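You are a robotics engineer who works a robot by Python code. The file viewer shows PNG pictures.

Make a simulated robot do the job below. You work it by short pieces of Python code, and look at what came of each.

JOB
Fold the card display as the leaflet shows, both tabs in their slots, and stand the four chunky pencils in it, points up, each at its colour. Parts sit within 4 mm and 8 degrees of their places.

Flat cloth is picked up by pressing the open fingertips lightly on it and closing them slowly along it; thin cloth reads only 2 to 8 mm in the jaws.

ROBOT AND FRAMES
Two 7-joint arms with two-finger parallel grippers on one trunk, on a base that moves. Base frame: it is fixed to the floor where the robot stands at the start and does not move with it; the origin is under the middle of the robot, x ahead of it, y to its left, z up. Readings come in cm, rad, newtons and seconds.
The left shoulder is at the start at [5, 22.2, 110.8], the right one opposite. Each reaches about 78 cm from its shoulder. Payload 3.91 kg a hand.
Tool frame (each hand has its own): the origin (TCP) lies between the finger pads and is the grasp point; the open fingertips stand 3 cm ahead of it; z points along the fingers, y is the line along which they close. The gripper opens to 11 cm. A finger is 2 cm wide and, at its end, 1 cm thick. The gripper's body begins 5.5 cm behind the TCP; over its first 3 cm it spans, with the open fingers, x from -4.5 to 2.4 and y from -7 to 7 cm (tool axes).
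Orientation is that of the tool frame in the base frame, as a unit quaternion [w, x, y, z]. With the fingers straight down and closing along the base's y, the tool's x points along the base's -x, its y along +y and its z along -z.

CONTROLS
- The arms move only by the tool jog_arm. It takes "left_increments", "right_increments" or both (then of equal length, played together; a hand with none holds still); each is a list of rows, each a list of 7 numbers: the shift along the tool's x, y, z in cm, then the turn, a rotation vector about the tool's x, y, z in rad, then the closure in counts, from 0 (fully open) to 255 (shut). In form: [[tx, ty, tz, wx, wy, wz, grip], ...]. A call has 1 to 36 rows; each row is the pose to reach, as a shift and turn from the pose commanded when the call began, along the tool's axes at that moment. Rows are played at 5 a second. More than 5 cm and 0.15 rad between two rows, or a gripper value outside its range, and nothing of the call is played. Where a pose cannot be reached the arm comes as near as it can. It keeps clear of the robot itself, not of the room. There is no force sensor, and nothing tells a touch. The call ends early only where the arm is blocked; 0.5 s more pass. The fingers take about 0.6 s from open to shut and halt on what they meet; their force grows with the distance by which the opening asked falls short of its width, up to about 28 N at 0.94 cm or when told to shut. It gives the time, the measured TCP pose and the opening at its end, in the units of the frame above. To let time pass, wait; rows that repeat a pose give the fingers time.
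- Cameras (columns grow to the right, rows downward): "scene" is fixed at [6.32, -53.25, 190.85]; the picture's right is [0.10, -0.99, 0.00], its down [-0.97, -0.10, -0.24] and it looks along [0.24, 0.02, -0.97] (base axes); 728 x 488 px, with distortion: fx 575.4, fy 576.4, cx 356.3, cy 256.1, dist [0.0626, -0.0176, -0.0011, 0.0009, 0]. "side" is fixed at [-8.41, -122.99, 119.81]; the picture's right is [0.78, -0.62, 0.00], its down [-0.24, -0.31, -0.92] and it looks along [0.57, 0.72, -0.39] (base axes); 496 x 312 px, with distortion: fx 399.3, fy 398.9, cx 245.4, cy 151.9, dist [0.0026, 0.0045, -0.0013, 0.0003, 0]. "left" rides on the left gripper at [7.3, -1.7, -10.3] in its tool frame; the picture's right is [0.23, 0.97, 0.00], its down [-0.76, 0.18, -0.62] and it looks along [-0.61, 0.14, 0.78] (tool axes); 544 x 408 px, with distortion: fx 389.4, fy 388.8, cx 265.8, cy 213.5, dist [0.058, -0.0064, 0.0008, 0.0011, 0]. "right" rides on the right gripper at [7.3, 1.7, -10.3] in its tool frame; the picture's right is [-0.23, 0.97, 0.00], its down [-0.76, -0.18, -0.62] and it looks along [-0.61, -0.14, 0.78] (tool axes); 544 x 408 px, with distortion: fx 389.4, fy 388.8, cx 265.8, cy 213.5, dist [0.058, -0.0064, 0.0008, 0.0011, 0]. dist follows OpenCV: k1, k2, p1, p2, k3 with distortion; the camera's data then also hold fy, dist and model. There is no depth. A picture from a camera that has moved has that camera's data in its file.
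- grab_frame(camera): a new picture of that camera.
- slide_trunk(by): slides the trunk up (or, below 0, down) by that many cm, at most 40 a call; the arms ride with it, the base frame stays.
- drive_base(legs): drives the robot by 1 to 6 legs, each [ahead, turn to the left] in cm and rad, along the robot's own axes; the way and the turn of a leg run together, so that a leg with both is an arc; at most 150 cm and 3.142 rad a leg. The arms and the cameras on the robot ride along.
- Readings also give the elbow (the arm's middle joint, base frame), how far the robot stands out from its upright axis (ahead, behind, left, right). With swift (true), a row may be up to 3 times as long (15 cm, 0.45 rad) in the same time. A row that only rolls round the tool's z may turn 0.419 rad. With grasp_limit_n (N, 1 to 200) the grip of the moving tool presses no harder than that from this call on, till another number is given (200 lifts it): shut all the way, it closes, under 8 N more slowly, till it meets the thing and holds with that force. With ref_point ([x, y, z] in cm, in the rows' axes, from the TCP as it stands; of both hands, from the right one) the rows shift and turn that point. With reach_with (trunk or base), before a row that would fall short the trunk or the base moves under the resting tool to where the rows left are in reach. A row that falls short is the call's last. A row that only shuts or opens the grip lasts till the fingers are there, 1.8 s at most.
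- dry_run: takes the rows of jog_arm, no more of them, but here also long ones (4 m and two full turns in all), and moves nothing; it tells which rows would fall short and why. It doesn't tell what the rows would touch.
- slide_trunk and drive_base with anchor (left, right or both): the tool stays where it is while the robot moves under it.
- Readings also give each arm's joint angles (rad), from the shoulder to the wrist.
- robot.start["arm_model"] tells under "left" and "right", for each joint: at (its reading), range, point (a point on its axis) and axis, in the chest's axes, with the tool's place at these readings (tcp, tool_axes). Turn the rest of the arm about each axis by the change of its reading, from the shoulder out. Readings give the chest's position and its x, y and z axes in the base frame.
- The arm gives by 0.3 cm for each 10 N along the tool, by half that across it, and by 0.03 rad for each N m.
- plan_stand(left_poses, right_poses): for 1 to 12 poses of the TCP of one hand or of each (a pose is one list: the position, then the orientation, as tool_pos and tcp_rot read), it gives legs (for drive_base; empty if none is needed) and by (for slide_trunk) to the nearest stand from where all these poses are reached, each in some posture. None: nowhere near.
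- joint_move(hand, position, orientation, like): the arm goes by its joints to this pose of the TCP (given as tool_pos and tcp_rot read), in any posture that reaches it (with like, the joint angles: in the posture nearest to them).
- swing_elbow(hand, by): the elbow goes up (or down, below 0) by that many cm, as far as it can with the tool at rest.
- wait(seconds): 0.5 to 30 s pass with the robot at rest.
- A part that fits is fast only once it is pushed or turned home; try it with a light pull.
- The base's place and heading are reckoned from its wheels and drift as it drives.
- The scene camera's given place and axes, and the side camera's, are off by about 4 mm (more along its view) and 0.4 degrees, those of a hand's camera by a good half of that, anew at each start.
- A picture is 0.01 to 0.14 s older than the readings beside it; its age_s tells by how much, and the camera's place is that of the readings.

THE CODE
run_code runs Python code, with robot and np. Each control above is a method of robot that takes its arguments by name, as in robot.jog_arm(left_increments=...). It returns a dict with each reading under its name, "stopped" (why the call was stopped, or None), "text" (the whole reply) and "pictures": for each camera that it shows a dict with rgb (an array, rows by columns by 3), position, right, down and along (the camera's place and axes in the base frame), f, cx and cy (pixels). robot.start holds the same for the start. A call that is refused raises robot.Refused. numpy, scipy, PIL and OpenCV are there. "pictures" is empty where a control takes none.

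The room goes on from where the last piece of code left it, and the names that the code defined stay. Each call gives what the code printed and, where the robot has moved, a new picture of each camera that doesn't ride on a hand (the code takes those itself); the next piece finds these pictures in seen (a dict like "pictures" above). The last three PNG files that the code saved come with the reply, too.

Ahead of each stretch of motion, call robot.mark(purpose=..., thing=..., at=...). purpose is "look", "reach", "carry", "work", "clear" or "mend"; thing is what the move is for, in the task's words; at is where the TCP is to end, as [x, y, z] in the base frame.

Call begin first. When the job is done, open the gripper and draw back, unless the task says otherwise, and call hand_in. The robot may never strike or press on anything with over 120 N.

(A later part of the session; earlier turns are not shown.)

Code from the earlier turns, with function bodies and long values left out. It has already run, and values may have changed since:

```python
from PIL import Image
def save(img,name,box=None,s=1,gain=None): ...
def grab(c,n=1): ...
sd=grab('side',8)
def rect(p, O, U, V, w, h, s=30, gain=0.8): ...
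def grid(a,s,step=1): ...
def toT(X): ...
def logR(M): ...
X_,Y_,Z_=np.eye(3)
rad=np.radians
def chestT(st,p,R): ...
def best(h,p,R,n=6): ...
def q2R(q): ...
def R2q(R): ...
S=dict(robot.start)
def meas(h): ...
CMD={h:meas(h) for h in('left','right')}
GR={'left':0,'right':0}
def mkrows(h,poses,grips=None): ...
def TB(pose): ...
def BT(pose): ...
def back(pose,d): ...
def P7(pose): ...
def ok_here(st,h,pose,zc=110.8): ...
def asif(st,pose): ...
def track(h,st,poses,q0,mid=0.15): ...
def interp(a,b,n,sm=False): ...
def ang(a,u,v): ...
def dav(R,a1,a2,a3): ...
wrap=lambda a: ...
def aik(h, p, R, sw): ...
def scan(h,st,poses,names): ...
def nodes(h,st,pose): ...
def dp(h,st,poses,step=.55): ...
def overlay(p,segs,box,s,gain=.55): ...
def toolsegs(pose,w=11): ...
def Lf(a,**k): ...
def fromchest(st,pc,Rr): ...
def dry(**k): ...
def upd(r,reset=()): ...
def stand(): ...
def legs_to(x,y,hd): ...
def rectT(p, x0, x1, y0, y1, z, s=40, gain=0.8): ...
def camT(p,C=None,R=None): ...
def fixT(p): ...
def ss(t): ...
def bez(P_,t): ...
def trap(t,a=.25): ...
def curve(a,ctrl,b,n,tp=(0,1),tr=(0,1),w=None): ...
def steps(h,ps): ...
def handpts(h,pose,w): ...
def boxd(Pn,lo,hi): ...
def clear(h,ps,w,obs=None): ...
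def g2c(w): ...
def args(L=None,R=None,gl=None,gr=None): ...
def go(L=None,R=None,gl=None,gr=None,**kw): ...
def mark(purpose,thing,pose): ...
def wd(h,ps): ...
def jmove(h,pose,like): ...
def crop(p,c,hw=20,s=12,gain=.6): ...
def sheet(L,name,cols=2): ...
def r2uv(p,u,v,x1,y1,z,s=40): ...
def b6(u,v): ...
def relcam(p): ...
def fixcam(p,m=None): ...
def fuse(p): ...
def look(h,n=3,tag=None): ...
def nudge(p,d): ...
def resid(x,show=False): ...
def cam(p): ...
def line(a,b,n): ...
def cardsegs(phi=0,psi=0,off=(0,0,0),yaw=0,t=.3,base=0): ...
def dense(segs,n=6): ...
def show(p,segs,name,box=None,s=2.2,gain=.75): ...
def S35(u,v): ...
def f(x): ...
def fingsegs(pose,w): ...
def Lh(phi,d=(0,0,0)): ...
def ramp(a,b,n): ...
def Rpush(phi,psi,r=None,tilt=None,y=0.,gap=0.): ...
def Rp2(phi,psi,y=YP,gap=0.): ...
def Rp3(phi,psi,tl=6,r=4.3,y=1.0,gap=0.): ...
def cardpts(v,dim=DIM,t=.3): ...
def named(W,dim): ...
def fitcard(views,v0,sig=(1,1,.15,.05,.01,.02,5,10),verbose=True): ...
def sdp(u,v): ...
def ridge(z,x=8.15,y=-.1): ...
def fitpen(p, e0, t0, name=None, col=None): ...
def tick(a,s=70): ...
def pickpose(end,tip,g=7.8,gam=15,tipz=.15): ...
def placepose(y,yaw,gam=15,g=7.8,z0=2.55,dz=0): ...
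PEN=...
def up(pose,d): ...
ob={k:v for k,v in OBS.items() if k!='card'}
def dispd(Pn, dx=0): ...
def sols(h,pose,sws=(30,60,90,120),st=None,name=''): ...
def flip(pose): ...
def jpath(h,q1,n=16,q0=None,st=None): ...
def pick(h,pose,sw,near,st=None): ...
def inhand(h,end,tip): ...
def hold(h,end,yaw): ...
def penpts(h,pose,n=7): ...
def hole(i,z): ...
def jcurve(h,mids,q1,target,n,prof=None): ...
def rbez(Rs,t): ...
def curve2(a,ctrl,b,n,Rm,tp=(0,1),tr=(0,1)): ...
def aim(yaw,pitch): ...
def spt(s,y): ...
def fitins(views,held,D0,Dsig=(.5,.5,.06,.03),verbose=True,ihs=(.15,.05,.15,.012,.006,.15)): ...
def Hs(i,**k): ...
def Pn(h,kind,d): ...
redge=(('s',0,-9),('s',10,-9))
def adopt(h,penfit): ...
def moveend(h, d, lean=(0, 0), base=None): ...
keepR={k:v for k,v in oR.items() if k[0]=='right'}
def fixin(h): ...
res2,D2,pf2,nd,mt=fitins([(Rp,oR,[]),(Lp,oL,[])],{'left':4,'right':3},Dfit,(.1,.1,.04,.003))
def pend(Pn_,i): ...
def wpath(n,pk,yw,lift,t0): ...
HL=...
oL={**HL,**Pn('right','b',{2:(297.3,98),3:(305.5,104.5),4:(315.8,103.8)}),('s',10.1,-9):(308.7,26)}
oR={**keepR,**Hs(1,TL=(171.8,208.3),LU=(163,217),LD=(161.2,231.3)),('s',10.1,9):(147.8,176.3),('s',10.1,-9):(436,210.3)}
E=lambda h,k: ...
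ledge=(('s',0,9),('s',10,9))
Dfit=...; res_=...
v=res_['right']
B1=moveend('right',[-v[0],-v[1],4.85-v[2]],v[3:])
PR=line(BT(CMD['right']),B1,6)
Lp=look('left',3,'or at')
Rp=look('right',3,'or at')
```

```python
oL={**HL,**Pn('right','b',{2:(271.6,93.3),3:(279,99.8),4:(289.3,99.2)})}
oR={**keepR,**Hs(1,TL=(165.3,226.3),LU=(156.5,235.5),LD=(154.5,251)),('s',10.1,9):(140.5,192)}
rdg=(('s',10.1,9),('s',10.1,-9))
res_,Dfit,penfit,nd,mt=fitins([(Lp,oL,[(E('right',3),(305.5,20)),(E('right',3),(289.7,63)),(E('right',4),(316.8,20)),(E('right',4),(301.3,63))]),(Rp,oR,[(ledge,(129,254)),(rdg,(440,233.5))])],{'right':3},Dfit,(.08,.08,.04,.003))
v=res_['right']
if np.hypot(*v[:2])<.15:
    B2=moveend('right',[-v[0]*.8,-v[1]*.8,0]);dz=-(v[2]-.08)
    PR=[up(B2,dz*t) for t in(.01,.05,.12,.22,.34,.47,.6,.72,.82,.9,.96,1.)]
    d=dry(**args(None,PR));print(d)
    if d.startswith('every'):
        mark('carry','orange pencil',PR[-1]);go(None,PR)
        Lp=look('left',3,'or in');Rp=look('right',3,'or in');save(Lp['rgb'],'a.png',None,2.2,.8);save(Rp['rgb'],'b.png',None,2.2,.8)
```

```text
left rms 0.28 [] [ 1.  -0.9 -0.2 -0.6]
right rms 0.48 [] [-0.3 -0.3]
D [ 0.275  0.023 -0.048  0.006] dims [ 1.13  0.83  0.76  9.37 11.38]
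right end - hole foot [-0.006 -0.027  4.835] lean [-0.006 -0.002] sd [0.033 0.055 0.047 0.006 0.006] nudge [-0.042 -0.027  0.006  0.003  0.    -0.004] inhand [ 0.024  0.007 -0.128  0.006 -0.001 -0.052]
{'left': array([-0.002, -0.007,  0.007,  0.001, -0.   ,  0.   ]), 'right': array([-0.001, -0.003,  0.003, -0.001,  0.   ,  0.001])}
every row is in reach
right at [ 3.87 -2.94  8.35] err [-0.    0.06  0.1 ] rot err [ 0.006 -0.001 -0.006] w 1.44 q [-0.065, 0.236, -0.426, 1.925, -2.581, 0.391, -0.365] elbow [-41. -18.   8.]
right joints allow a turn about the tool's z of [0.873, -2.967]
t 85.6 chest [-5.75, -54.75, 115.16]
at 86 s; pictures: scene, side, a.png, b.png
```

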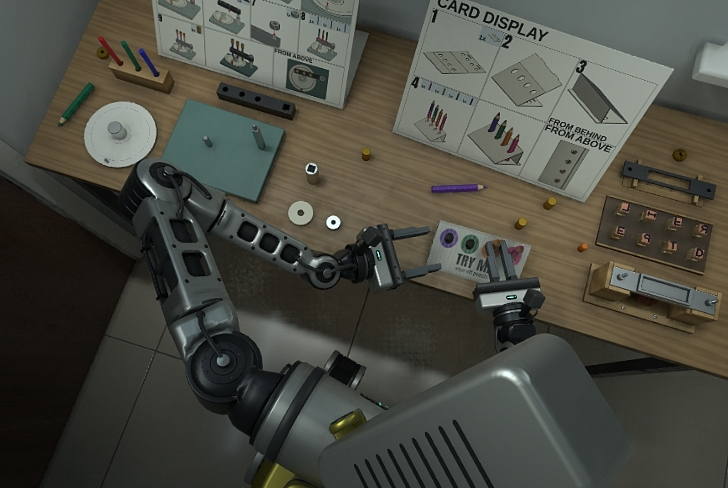

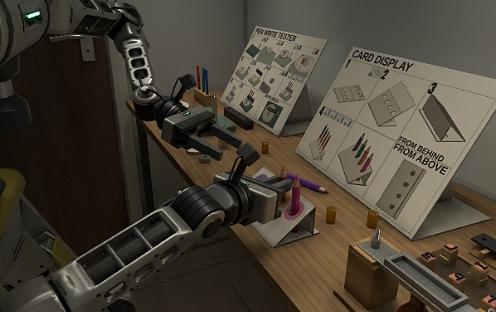

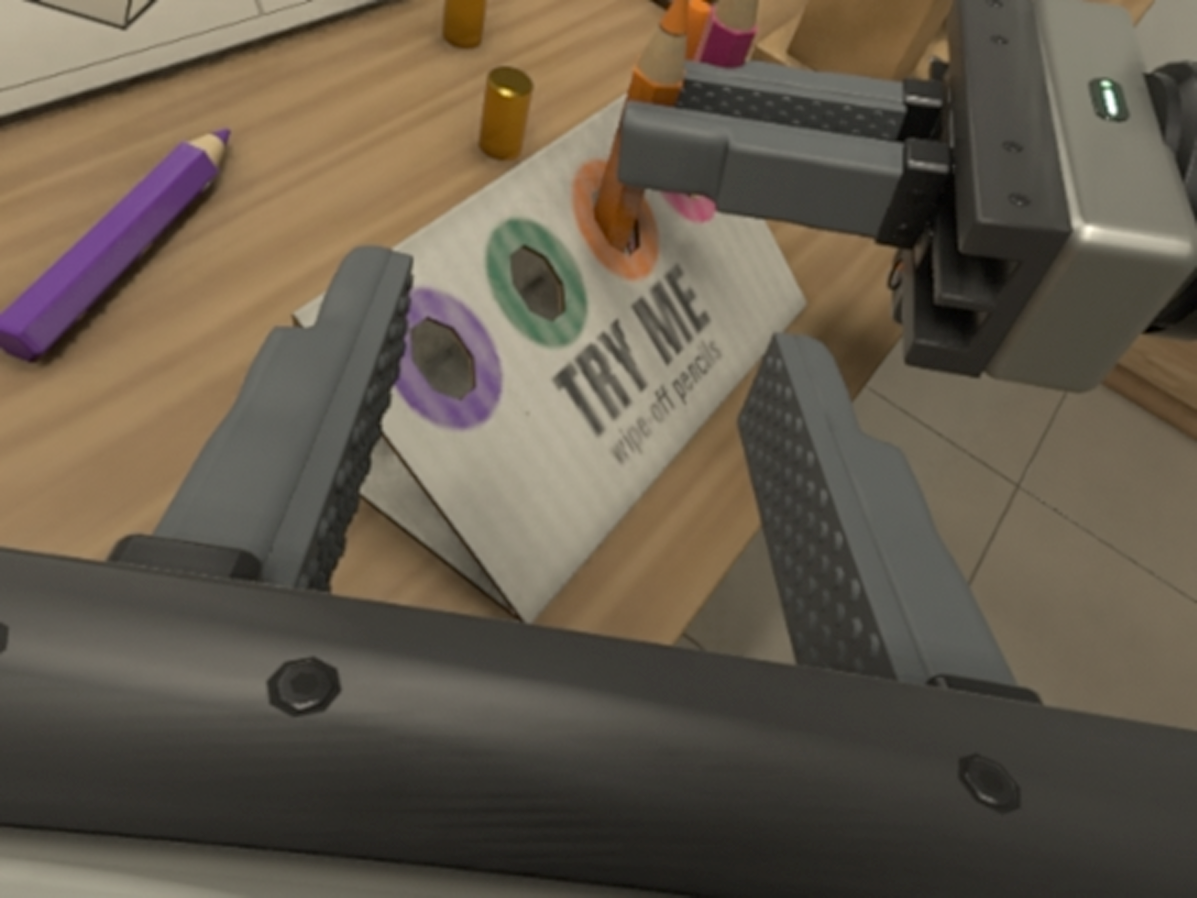

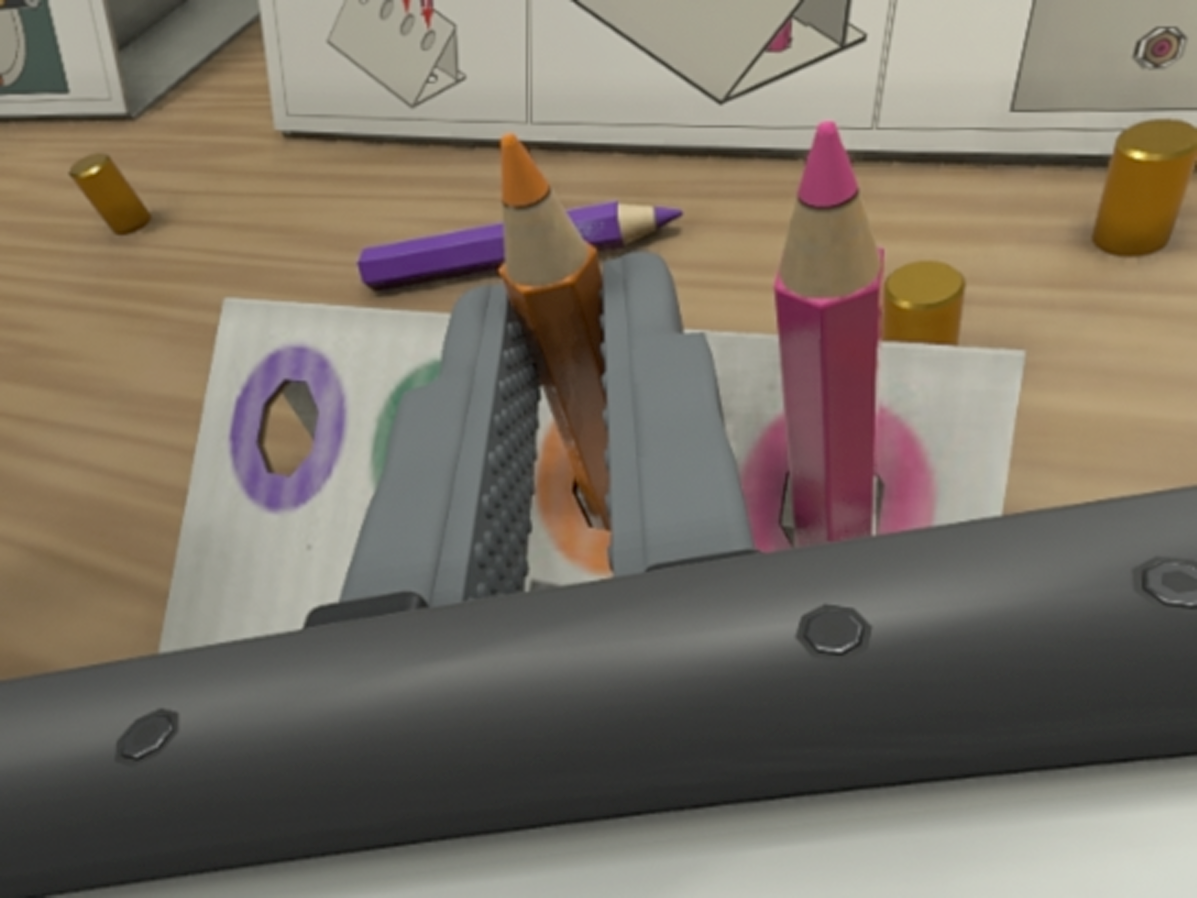

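```python
scn=grab('scene',6);q=fixT(scn)
Image.fromarray(grid(rect(q,np.array([40,115,-78.05]),-Y_,-X_,45,80,14,.45),14,5)).save('a.png')
L0T=fixT(robot.start['pictures']['left']);L0T['rgb']=robot.start['pictures']['left']['rgb']
Image.fromarray(np.hstack([grid(rect(q,np.array([25,105,.7]),-Y_,-X_,25,32,28,.6),28),grid(rect(L0T,np.array([25,105,.7]),-Y_,-X_,25,32,28,.6),28)])).save('b.png')
sT=fixT(sd);Image.fromarray(grid(rect(sT,np.array([-40,99,40]),X_,-Z_,80,120,9,.5),9,5)).save('c.png')
```

```text
at 86 s; pictures: a.png, b.png, c.png
```

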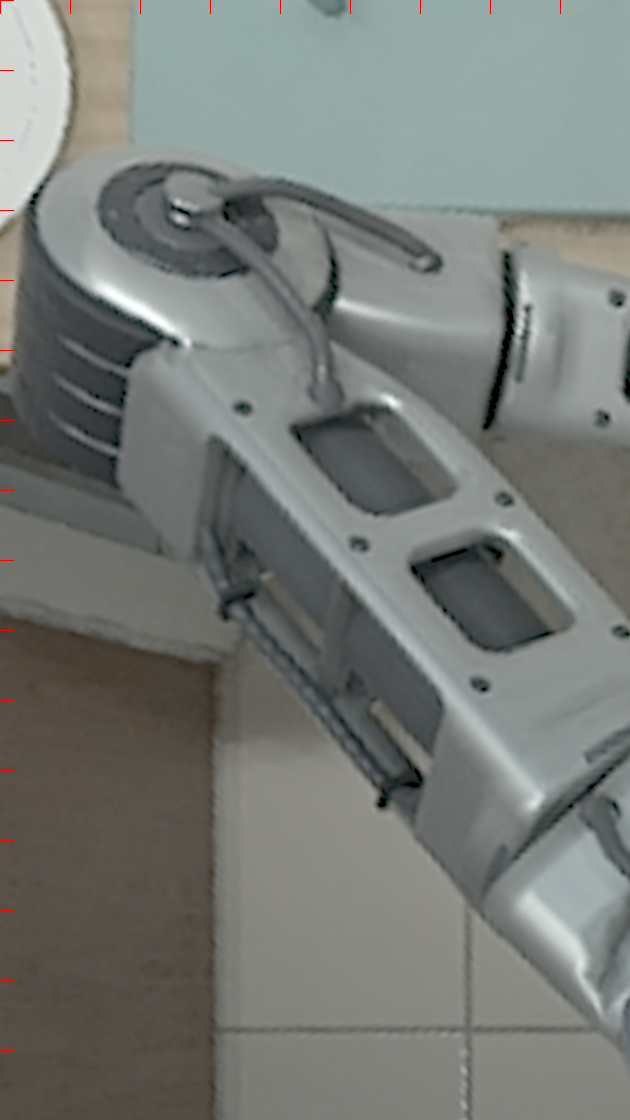

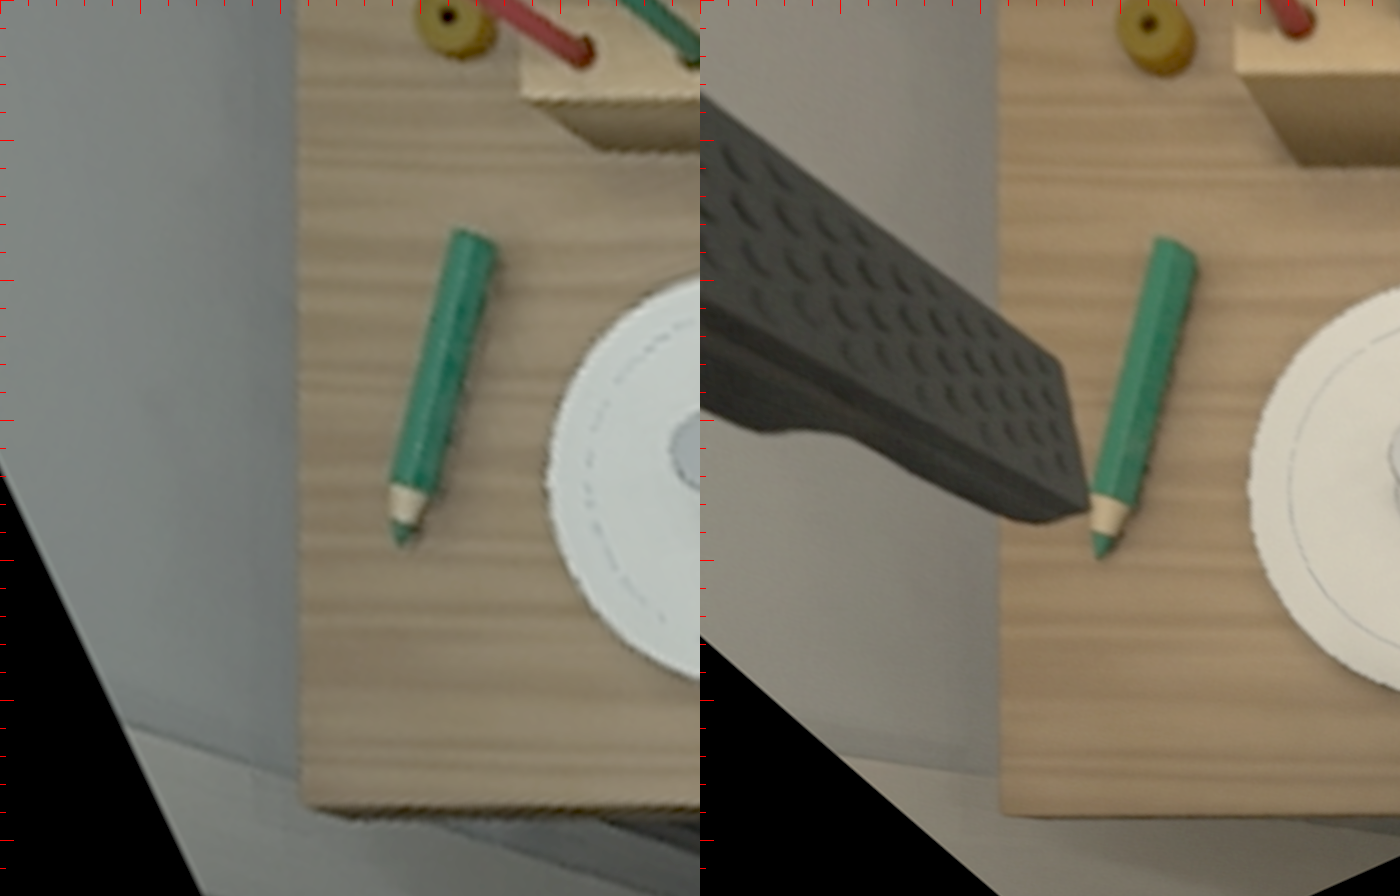

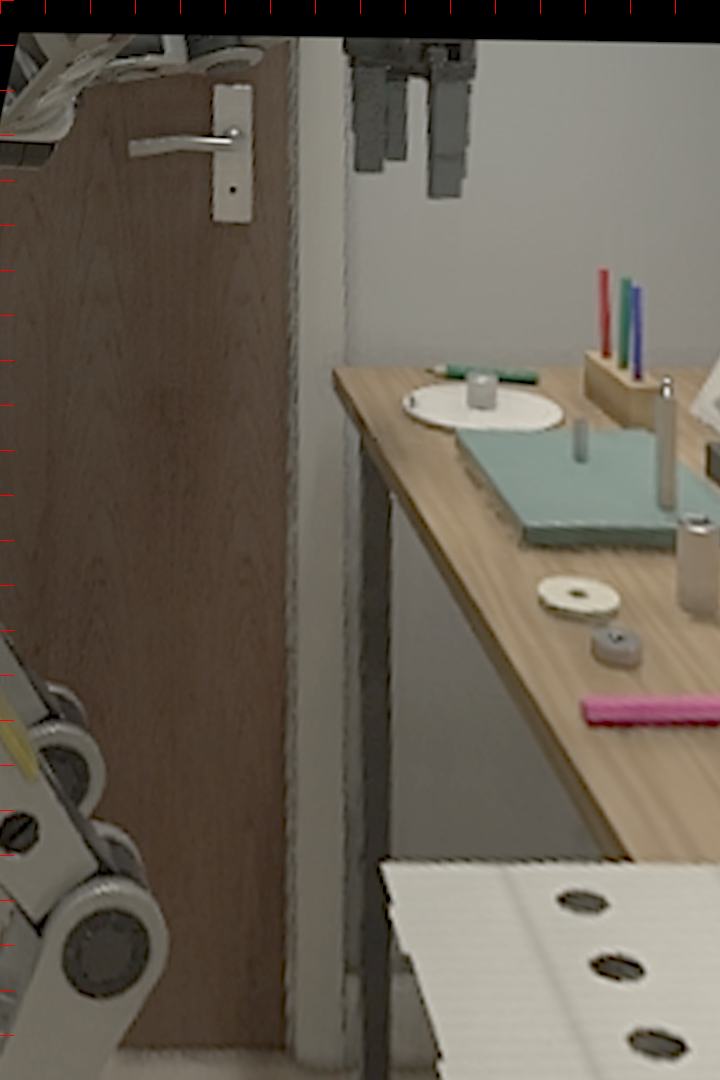

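```python
import inspect
print(S.keys() if hasattr(S,'keys') else S)
print(CMD, GR)
print(stand())
print(PEN)
print(ob)
```

```text
dict_keys(['stopped', 'text', 'time', 'left_tool_pos', 'left_tcp_rot', 'left_grip_width', 'left_joint angles', 'left_elbow', 'right_tool_pos', 'right_tcp_rot', 'right_grip_width', 'right_joint angles', 'right_elbow', 'trunk travel left (down, up)', 'robot x, y, heading', 'stands out', 'chest position', 'chest axes', 'pictures', 'arm_model', "left joints allow a turn about the tool's z of", "right joints allow a turn about the tool's z of"])
{'left': (array([ 32.964, -62.035,  89.95 ]), array([[ 0.102, -0.937,  0.334],
       [-0.274, -0.349, -0.896],
       [ 0.956,  0.   , -0.292]])), 'right': (array([ 34.341, -77.116,  86.196]), array([[ 0.17 ,  0.216,  0.962],
       [ 0.04 , -0.976,  0.212],
       [ 0.985,  0.002, -0.174]]))} {'left': 115.90909090909092, 'right': 255.0}
(np.float64(-39.89), np.float64(10.89), np.float64(-11.99), np.float64(115.16))
{'pink': (array([-1.62, 21.8 ,  0.7 ]), array([ 9.85, 21.9 ,  0.7 ])), 'orange': (array([  0.25, -14.45,   0.7 ]), array([ 11.7 , -13.78,   0.7 ])), 'purple': (array([16.05, 12.33,  0.7 ]), array([19.93,  1.47,  0.7 ]))}
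{'table': ((-3.6, -52, -3), (48, 95, 0)), 'fixture': ((2, -47, 0), (12, -21.5, 11)), 'y1': ((13.3, -7.6, 0), (15.5, -5.4, 3.2)), 'y2': ((19.3, -12, 0), (21.5, -9.8, 3.2)), 'wall': ((-100, 98.5, -80), (60, 120, 200)), 'purple': ((15.2, 1, 0), (20.5, 13, 1.4)), 'pink': ((-2, 21.1, 0), (10, 22.8, 1.4)), 'peg': ((11.6, -20.2, 0), (13.6, -18.2, 3)), 'nut': ((2, 28, 0), (5.5, 31.5, 2)), 'y3': ((17.8, 26, 0), (20.2, 28.6, 3.2)), 'sleeve': ((9, 34.5, 0), (12.5, 38, 6))}
at 86 s; pictures: none, as the robot has not moved
```

```python
import dis
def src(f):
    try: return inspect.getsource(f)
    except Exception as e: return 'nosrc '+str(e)
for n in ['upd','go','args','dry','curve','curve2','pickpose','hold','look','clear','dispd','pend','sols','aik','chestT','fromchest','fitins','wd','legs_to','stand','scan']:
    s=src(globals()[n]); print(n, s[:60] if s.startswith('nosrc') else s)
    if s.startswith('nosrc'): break
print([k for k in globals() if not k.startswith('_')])
```

```text
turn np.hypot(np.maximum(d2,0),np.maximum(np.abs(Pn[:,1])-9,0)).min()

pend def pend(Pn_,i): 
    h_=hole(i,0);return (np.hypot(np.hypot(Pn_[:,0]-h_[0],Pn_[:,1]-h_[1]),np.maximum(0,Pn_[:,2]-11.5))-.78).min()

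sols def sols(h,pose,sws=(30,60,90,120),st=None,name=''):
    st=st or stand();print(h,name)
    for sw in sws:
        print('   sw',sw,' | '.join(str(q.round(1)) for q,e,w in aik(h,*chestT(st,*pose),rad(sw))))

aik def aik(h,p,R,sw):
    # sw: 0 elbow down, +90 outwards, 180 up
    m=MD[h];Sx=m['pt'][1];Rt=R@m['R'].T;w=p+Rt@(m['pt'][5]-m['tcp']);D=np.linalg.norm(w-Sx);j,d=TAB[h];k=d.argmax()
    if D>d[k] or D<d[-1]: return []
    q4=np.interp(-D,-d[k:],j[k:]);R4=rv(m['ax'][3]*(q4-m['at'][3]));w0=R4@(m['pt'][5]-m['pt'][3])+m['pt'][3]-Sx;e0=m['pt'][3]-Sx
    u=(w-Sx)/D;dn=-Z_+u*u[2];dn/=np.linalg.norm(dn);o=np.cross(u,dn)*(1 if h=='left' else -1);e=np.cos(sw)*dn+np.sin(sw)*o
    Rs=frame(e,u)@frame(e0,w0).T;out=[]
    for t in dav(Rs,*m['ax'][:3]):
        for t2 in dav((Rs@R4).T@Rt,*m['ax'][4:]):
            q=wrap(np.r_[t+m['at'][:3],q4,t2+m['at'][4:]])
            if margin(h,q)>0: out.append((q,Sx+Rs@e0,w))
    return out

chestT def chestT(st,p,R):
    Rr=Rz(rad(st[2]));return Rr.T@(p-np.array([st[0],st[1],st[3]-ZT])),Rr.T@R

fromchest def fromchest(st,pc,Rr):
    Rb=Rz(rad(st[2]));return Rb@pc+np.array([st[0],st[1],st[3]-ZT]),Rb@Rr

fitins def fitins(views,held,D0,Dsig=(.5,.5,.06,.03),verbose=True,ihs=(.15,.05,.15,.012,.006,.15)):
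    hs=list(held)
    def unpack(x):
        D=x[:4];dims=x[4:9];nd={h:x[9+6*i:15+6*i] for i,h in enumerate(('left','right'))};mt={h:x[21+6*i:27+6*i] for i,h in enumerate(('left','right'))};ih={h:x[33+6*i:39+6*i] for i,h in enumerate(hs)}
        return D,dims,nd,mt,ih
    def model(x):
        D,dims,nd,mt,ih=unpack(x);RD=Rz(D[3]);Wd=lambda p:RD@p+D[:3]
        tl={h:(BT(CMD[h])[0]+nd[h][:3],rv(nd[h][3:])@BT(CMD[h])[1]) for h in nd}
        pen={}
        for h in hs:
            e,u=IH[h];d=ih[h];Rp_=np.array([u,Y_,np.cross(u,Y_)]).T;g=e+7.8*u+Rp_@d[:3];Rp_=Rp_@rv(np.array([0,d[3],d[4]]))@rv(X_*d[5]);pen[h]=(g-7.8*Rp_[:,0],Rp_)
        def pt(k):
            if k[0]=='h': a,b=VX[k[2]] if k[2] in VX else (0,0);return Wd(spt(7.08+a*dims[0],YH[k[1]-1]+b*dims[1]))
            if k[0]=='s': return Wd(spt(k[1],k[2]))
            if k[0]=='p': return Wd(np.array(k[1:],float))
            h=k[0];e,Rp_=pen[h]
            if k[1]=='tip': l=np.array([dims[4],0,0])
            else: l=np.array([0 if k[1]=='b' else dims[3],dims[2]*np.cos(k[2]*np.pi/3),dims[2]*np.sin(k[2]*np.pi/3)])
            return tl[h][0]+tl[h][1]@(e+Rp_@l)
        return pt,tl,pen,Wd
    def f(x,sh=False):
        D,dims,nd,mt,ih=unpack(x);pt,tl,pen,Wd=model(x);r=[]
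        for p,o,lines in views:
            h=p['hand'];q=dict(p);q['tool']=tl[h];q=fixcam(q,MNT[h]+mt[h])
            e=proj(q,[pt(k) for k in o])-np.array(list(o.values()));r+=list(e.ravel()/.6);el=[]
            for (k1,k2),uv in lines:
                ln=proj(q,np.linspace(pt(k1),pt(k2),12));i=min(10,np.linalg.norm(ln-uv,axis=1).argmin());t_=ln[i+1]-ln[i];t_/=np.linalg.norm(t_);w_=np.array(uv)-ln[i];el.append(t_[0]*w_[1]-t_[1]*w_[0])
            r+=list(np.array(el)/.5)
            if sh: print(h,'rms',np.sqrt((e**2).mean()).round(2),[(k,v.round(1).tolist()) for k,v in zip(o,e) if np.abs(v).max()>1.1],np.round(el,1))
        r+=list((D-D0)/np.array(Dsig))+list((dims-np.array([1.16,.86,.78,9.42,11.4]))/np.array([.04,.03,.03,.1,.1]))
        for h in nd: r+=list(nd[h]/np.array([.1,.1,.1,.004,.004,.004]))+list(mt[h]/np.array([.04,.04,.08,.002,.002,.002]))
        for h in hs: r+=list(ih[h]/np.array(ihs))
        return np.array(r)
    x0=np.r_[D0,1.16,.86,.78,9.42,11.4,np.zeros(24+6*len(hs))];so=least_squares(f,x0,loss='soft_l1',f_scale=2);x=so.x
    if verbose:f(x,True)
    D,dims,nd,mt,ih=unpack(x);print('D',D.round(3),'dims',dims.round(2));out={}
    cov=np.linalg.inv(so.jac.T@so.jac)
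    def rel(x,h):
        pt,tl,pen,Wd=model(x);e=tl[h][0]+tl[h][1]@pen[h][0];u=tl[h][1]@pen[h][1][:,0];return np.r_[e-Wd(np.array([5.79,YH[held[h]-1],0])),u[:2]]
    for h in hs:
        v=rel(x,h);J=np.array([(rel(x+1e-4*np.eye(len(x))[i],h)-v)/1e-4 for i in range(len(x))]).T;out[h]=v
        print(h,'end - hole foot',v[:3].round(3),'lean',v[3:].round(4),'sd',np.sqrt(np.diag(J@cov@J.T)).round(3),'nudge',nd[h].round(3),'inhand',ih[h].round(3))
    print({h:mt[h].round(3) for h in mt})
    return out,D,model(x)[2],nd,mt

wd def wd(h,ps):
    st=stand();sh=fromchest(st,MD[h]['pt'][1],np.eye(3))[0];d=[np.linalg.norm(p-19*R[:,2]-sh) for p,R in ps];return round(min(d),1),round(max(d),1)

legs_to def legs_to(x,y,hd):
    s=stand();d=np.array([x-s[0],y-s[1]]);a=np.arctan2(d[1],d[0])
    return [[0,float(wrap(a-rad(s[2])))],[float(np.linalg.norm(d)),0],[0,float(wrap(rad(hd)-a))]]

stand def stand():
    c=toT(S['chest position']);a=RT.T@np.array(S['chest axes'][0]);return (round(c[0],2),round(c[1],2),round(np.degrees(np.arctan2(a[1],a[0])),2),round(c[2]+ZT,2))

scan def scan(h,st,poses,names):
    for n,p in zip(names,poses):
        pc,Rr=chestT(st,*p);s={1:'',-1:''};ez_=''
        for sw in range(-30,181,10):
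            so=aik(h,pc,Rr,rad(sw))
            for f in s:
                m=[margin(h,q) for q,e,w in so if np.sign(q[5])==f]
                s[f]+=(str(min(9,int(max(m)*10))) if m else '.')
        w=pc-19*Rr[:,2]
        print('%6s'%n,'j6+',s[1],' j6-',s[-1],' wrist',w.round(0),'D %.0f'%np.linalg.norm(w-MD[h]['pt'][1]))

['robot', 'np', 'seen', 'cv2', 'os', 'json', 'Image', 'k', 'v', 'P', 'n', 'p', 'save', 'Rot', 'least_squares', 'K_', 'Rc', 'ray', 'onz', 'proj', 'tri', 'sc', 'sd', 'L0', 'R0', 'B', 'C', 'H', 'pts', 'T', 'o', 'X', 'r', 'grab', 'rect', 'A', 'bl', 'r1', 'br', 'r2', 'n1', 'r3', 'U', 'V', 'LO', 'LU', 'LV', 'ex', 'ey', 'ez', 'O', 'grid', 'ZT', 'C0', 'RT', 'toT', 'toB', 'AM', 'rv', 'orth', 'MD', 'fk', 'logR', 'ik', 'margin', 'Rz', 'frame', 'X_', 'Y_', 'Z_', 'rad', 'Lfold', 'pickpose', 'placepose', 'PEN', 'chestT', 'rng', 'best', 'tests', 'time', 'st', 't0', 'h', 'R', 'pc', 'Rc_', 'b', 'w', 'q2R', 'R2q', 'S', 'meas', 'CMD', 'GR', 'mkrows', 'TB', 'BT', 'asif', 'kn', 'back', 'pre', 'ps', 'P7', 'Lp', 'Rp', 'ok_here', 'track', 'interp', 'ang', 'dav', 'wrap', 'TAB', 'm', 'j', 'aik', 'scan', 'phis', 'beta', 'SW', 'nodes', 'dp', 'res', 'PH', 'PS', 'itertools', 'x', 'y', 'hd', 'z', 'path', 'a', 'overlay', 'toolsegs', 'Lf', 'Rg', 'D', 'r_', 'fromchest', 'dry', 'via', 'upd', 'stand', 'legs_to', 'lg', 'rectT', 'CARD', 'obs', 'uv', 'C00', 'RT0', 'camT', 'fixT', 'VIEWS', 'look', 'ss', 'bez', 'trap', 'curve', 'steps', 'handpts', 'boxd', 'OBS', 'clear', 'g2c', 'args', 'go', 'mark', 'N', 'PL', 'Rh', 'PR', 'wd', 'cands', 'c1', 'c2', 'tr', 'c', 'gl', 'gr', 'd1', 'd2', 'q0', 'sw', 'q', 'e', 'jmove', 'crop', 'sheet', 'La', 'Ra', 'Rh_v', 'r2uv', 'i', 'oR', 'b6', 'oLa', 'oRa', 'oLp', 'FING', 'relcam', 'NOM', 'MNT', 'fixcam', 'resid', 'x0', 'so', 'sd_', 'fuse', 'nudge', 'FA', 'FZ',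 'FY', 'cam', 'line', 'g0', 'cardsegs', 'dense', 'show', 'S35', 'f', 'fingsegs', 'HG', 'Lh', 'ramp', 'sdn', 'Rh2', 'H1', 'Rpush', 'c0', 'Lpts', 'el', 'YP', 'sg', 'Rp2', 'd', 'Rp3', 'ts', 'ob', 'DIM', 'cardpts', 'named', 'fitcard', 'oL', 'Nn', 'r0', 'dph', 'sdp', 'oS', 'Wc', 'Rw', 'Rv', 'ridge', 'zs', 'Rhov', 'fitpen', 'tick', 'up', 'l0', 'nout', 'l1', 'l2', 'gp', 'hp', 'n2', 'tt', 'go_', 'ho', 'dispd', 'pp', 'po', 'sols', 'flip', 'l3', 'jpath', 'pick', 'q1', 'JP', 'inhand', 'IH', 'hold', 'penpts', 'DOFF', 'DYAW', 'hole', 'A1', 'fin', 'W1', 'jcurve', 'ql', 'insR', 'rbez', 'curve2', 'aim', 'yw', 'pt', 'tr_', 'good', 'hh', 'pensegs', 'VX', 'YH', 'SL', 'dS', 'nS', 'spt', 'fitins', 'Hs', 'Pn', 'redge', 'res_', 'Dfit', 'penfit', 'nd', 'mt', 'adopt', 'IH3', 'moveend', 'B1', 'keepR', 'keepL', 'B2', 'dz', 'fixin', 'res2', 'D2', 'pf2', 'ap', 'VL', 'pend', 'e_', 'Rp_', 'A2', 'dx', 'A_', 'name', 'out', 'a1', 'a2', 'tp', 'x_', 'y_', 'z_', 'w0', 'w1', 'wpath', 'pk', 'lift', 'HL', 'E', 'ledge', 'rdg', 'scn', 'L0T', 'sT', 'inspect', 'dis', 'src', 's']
at 86 s; pictures: none, as the robot has not moved
```

```python
from PIL import Image
ps={c:grab(c,2) for c in ['scene','left','right']}
for c,p in ps.items():
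    im=Image.fromarray(np.clip(p['rgb'],0,255).astype(np.uint8)); im=im.resize((im.width*2,im.height*2),Image.LANCZOS); im.save(f'{c}.png')
print(ps['left'].keys())
```

```text
dict_keys(['position', 'right', 'down', 'along', 'f', 'cx', 'cy', 'fy', 'dist', 'model', 'age_s', 'rgb'])
at 86 s; pictures: scene.png, left.png, right.png
```

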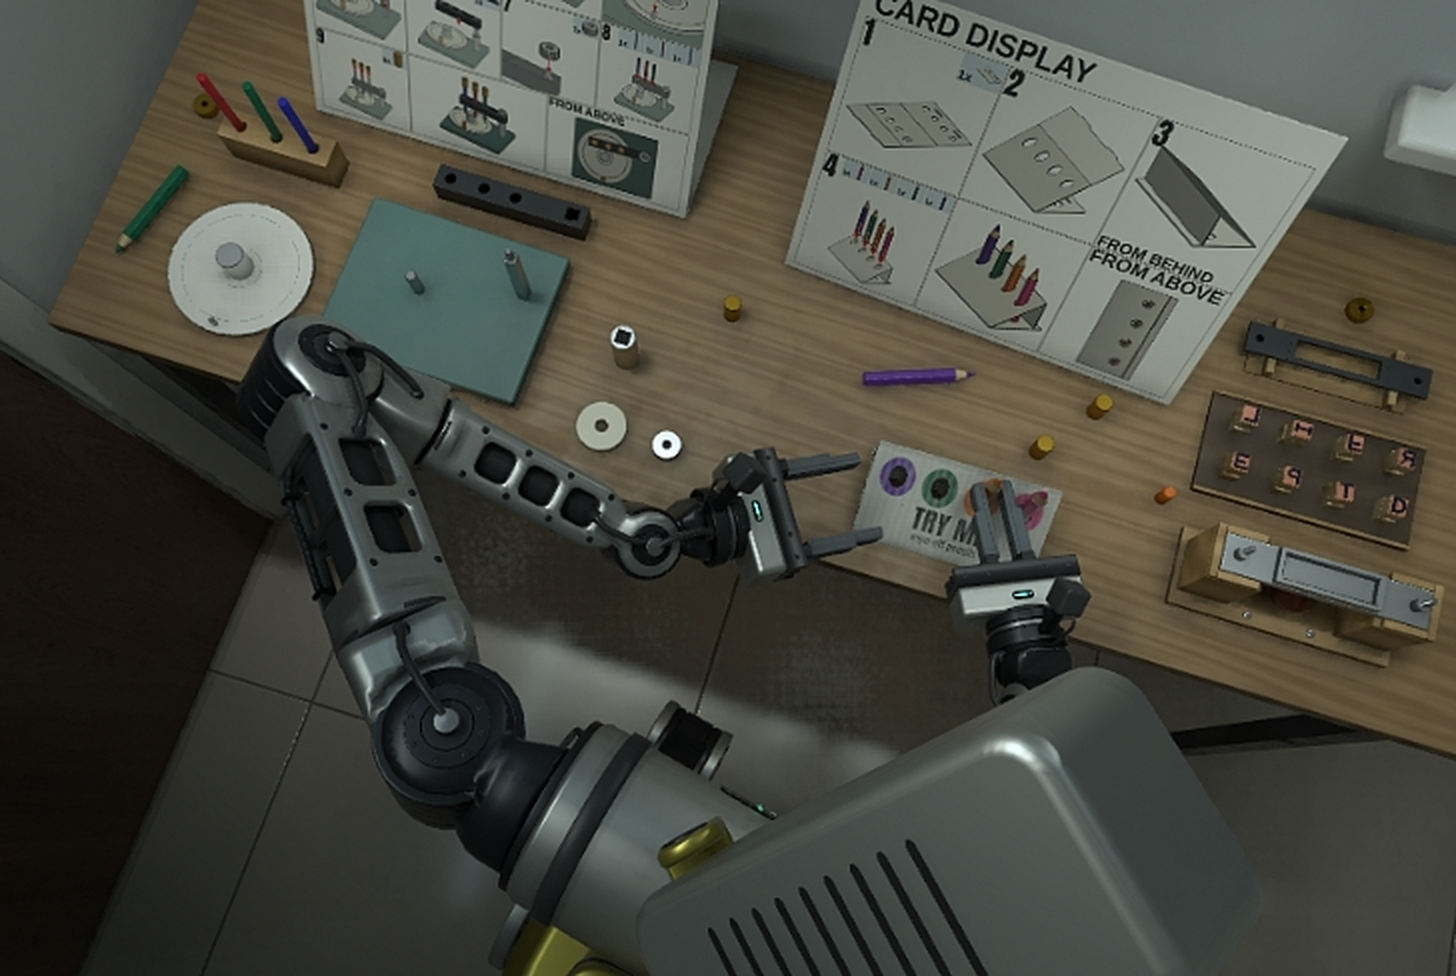

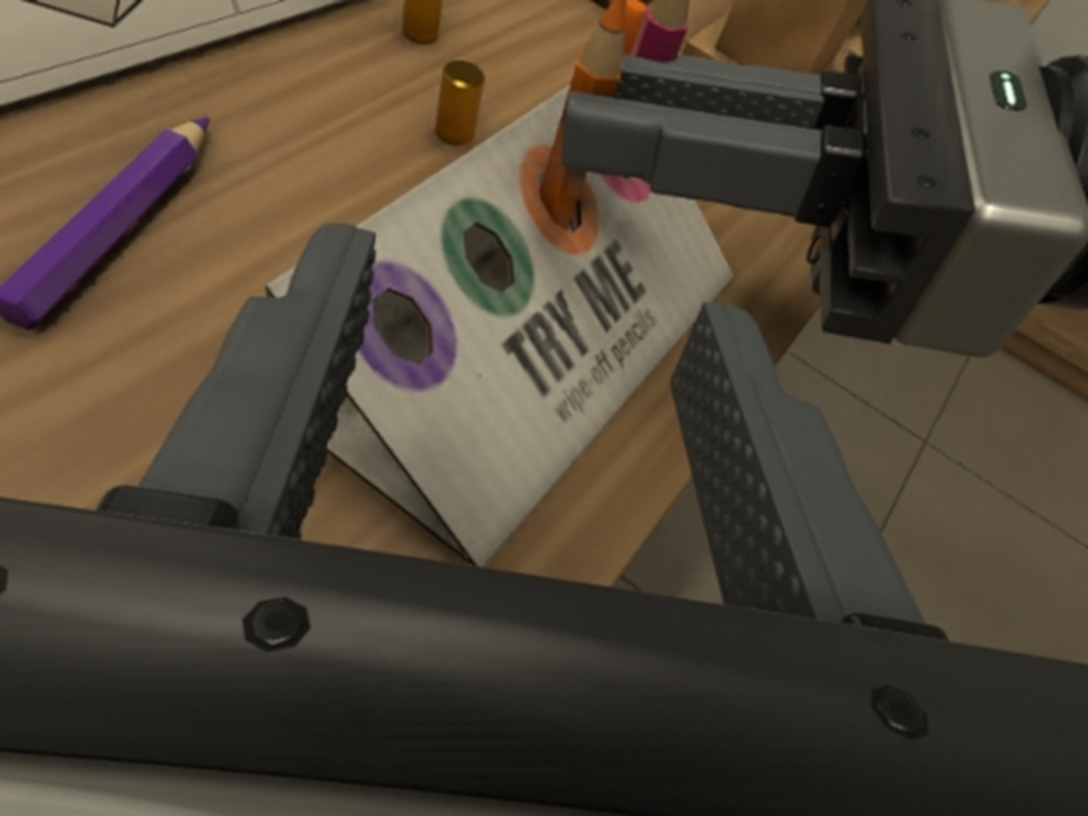

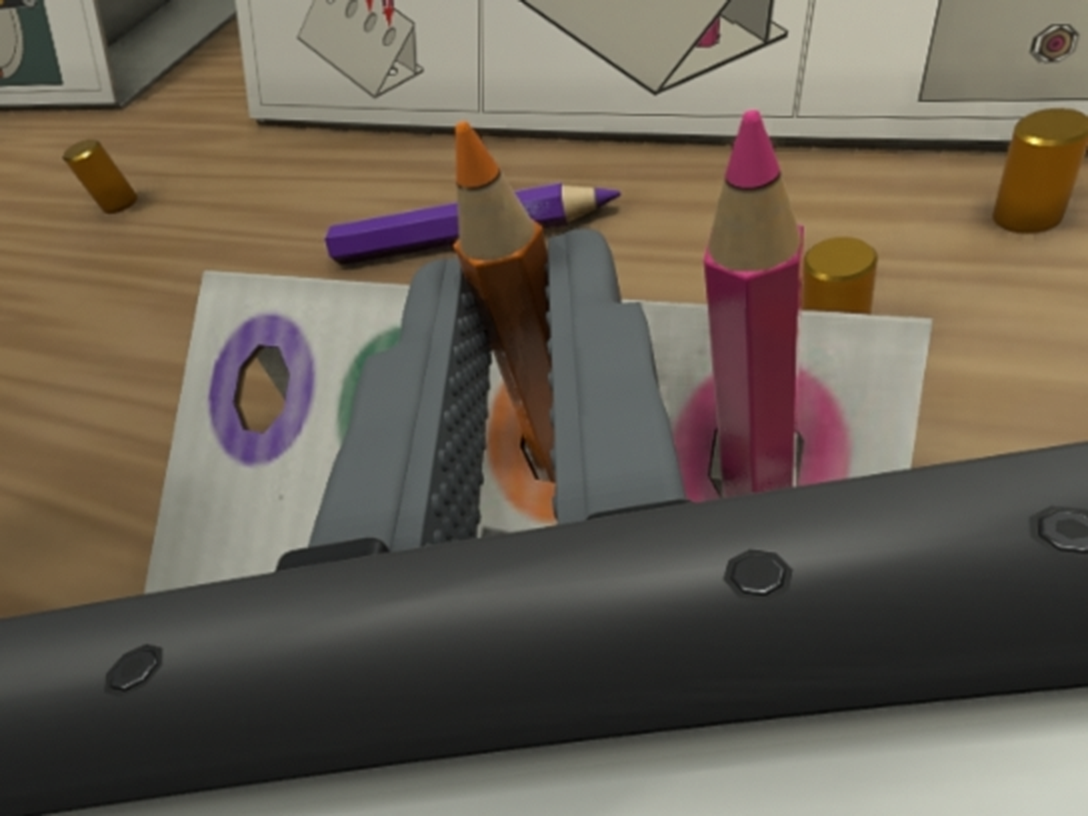

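```python
print(S['stands out'],S['trunk travel left (down, up)'],toT(S['left_elbow']),toT(S['right_elbow']),S['robot x, y, heading'])
PEN['green']=(np.array([16.2,88.05,.7]),np.array([5.3,90.7,.7]))
def asif2(st,pose): return fromchest(stand(),*chestT(st,*pose))
def unasif(st,pose): return fromchest(st,*chestT(stand(),*pose))
def ihnom(pk,end,tip):
    u=np.array(tip)-end;u/=np.linalg.norm(u);return pk[1].T@(end-pk[0]),pk[1].T@u
def holdn(ih,end,yaw):
    e,u=ih;a=np.array([np.cos(rad(yaw)),np.sin(rad(yaw)),0])
    Rw=np.array([Z_,np.cross(a,Z_),a]).T;Rt=np.array([u,Y_,np.cross(u,Y_)]).T;R=Rw@Rt.T
    return np.array(end,float)-R@e,R
st2=(-35,27,-10,115.2)
pkP=pickpose(*PEN['purple'],gam=10,tipz=.22);pkG=pickpose(*PEN['green'],gam=10,tipz=.22)
ihP=ihnom(pkP,*PEN['purple']);ihG=ihnom(pkG,*PEN['green'])
for hd_ in (-10,):
  st2=(-35,27,hd_,115.2)
  scan('right',st2,[back(pkP,4.5),pkP]+[holdn(ihP,hole(1,z_),yw) for yw in (0,10,24) for z_ in (6,0)],['hov','pick']+['%d/%d'%(yw,z_) for yw in (0,10,24) for z_ in (6,0)])
  scan('left',st2,[back(pkG,4.5),pkG]+[holdn(ihG,hole(2,z_),yw) for yw in (-30,-45,-60) for z_ in (6,0)],['hov','pick']+['%d/%d'%(yw,z_) for yw in (-30,-45,-60) for z_ in (6,0)])
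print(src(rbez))
p=grab('side',3);save(p['rgb'],'side.png',s=2.5,gain=.7)
```

```text
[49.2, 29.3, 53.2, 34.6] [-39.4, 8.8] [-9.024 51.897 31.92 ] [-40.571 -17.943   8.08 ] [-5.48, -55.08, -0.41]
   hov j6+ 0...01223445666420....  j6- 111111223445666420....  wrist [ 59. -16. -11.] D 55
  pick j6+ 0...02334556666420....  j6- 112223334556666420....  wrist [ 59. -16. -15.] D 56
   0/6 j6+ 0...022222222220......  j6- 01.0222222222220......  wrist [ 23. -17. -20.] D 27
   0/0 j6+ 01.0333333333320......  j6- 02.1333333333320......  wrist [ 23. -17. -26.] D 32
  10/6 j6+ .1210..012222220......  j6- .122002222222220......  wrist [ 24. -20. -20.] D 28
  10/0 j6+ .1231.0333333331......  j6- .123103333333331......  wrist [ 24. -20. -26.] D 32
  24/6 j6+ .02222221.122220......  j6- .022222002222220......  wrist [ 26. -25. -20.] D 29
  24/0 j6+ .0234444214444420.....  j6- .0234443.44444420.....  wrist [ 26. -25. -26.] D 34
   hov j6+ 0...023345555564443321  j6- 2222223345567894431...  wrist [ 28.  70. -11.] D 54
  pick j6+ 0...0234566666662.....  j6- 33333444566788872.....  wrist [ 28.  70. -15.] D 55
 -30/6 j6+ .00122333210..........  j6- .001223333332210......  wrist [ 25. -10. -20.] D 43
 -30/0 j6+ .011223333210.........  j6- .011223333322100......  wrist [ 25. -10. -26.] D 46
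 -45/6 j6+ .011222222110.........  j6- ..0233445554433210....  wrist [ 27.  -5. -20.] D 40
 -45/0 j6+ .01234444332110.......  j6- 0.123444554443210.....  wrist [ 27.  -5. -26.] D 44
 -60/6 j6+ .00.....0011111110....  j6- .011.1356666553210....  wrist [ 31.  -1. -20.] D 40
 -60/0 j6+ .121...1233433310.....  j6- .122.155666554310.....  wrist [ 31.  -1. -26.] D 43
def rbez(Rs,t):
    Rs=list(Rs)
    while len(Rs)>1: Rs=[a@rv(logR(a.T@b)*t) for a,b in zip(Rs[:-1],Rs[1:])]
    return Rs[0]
at 86 s; pictures: side.png
```

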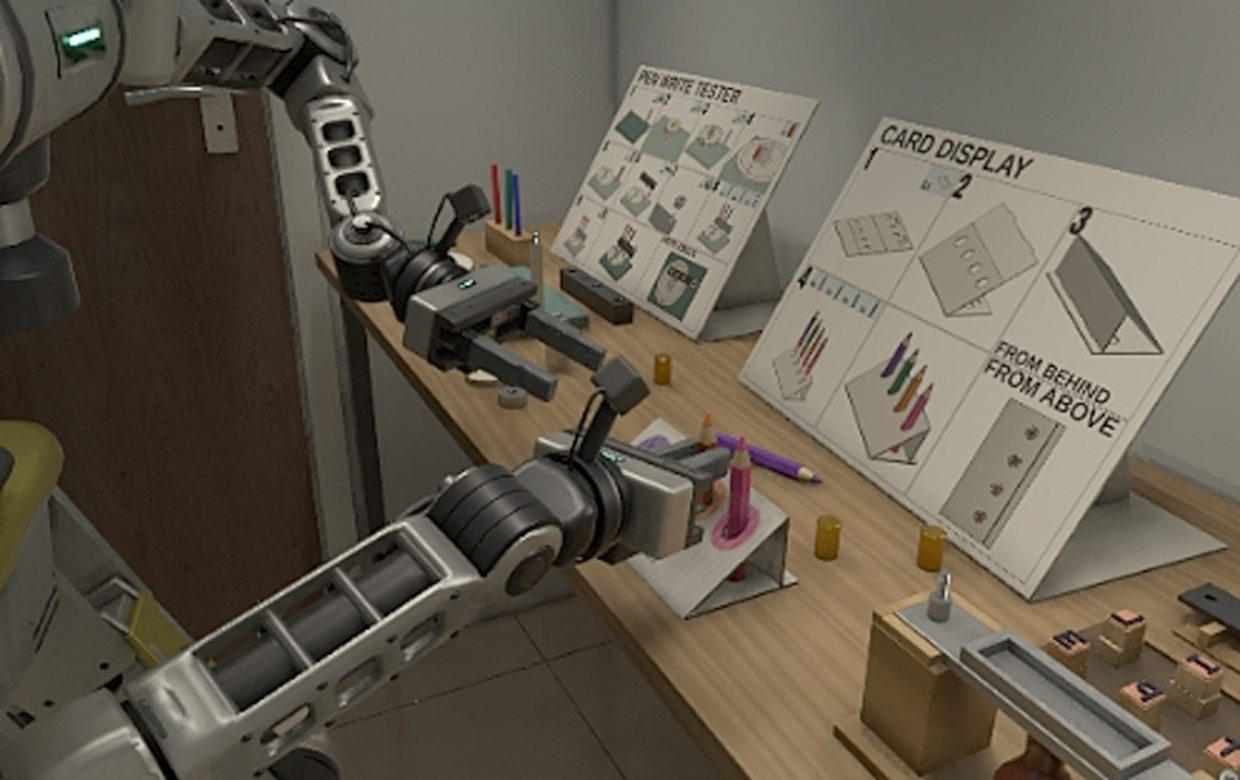

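```python
st2=(-35,27,-10,115.2)
R0_=BT(CMD['right']);ap=np.array([np.cos(rad(24)),np.sin(rad(24)),0])
rel=[(R0_[0]-d*ap+z_*Z_,R0_[1]) for d,z_ in ((0,0),(.4,0),(1.6,0.05),(3.2,.3))]
hovP=back(pkP,4.5)
Mp2=(hovP[0]+np.array([-7,0,15]),hovP[1]);Mp=asif2(st2,Mp2);print('M',Mp[0].round(1))
def bcurve(a,ctrl,b,n,Rm=(),tr=(0,1),v0=0.):
    # like curve2 but may start with speed
    out=[]
    for i in range(1,n+1):
        t=i/n;s=(1-v0)*trap(t)+v0*(1-(1-t)**2)
        out.append((bez([a[0],*ctrl,b[0]],s),rbez([a[1],*Rm,b[1]],trap((t-tr[0])/(tr[1]-tr[0])))))
    return out
print('angle',np.linalg.norm(logR(R0_[1].T@Mp[1])))
PRa=rel+bcurve(rel[-1],[rel[-1][0]-7*ap+1.5*Z_,rel[-1][0]-6*ap+17*Z_],Mp,24,tr=(.08,1),v0=.8)
print(steps('right',PRa),wd('right',PRa))
ga=[g2c(2.3)]*6+list(np.linspace(g2c(2.3),g2c(4),len(PRa)-6))
print(dry(**args(None,PRa,None,ga)))
wa=[11*(1-g/255) for g in ga]
print([ (round(pend(handpts('right',p,w),3),1),round(pend(handpts('right',p,w),4),1),round(dispd(handpts('right',p,w),.3),1)) for p,w in zip(PRa,wa)])
print(clear('right',PRa,3,ob))
tk=track('right',stand(),PRa,S['right_joint angles'])
for q,e,pts in tk[::3]+tk[-1:]: print(q.round(2),round(e,3))
```

```text
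M [  6.4 -13.9  22.6]
angle 2.160248926440368
(np.float64(1.62), np.float64(0.13)) (np.float64(22.9), np.float64(47.4))
right hand would fall short: row 12, 13, 14, 15, 16, 17, 18, 19, 20, 21, 22, 23, 24, 25, 26, 27, 28 (row 12: the arm would meet the robot's body; short by 0.8 cm and 0.07 rad; another posture of the arm reaches the last pose; with reach_with the robot looks for a place from which the rows are in reach)
[(np.float64(0.4), np.float64(0.8), np.float64(1.2)), (np.float64(0.4), np.float64(0.9), np.float64(1.4)), (np.float64(0.7), np.float64(1.0), np.float64(2.1)), (np.float64(2.0), np.float64(1.1), np.float64(3.2)), (np.float64(3.2), np.float64(2.0), np.float64(4.2)), (np.float64(4.3), np.float64(2.9), np.float64(5.4)), (np.float64(5.1), np.float64(3.6), np.float64(6.6)), (np.float64(5.7), np.float64(4.3), np.float64(7.9)), (np.float64(6.4), np.float64(5.0), np.float64(9.0)), (np.float64(6.9), np.float64(5.7), np.float64(10.2)), (np.float64(7.4), np.float64(6.3), np.float64(11.2)), (np.float64(7.8), np.float64(6.8), np.float64(12.0)), (np.float64(8.2), np.float64(7.4), np.float64(12.8)), (np.float64(8.6), np.float64(7.8), np.float64(13.4)), (np.float64(9.0), np.float64(8.1), np.float64(14.0)), (np.float64(9.4), np.float64(8.3), np.float64(14.4)), (np.float64(9.7), np.float64(8.5), np.float64(14.7)), (np.float64(10.0), np.float64(8.6), np.float64(14.7)), (np.float64(10.3), np.float64(8.7), np.float64(14.3)), (np.float64(10.6), np.float64(8.8), np.float64(13.9)), (np.float64(10.9), np.float64(8.9), np.float64(13.4)), (np.float64(11.2), np.float64(9.0), np.float64(12.9)), (np.float64(11.4), np.float64(9.1), np.float64(12.5)), (np.float64(11.7), np.float64(9.2), np.float64(12.1)), (np.float64(11.9), np.float64(9.3), np.float64(11.8)), (np.float64(12.0), np.float64(9.4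), np.float64(11.6)), (np.float64(12.1), np.float64(9.4), np.float64(11.4)), (np.float64(12.2), np.float64(9.4), np.float64(11.4))]
{'table': np.float64(4.77), 'fixture': np.float64(10.63), 'y1': np.float64(6.97), 'y2': np.float64(13.62), 'wall': np.float64(97.94), 'purple': np.float64(10.65), 'pink': np.float64(21.36), 'peg': np.float64(14.05), 'nut': np.float64(27.99), 'y3': np.float64(28.66), 'sleeve': np.float64(34.21), 'leaflet': np.float64(17.5)}
[-0.1   0.15 -0.35  1.92 -2.46  0.45 -0.57] 0.0
[-0.21  0.13 -0.26  2.02 -2.35  0.5  -0.72] 0.0
[-0.31  0.14 -0.19  2.17 -2.36  0.58 -0.68] 0.0
[-0.3   0.05 -0.16  2.36 -2.67  0.85 -0.32] 0.0
[ 0.07  0.35 -0.41  2.48 -2.83  1.33  0.59] 0.21
[ 0.94  0.78 -1.01  2.38 -2.53  1.55  1.54] 0.0
[ 1.49  0.79 -1.4   2.13 -2.01  1.46  1.85] 0.0
[ 1.71  0.71 -1.61  1.81 -1.6   1.42  1.88] 0.0
[ 1.76  0.61 -1.71  1.51 -1.32  1.46  1.86] 0.0
[ 1.78  0.58 -1.76  1.4  -1.22  1.48  1.84] 0.0
[ 1.78  0.58 -1.76  1.4  -1.22  1.48  1.84] 0.0
at 86 s; pictures: scene, side
```

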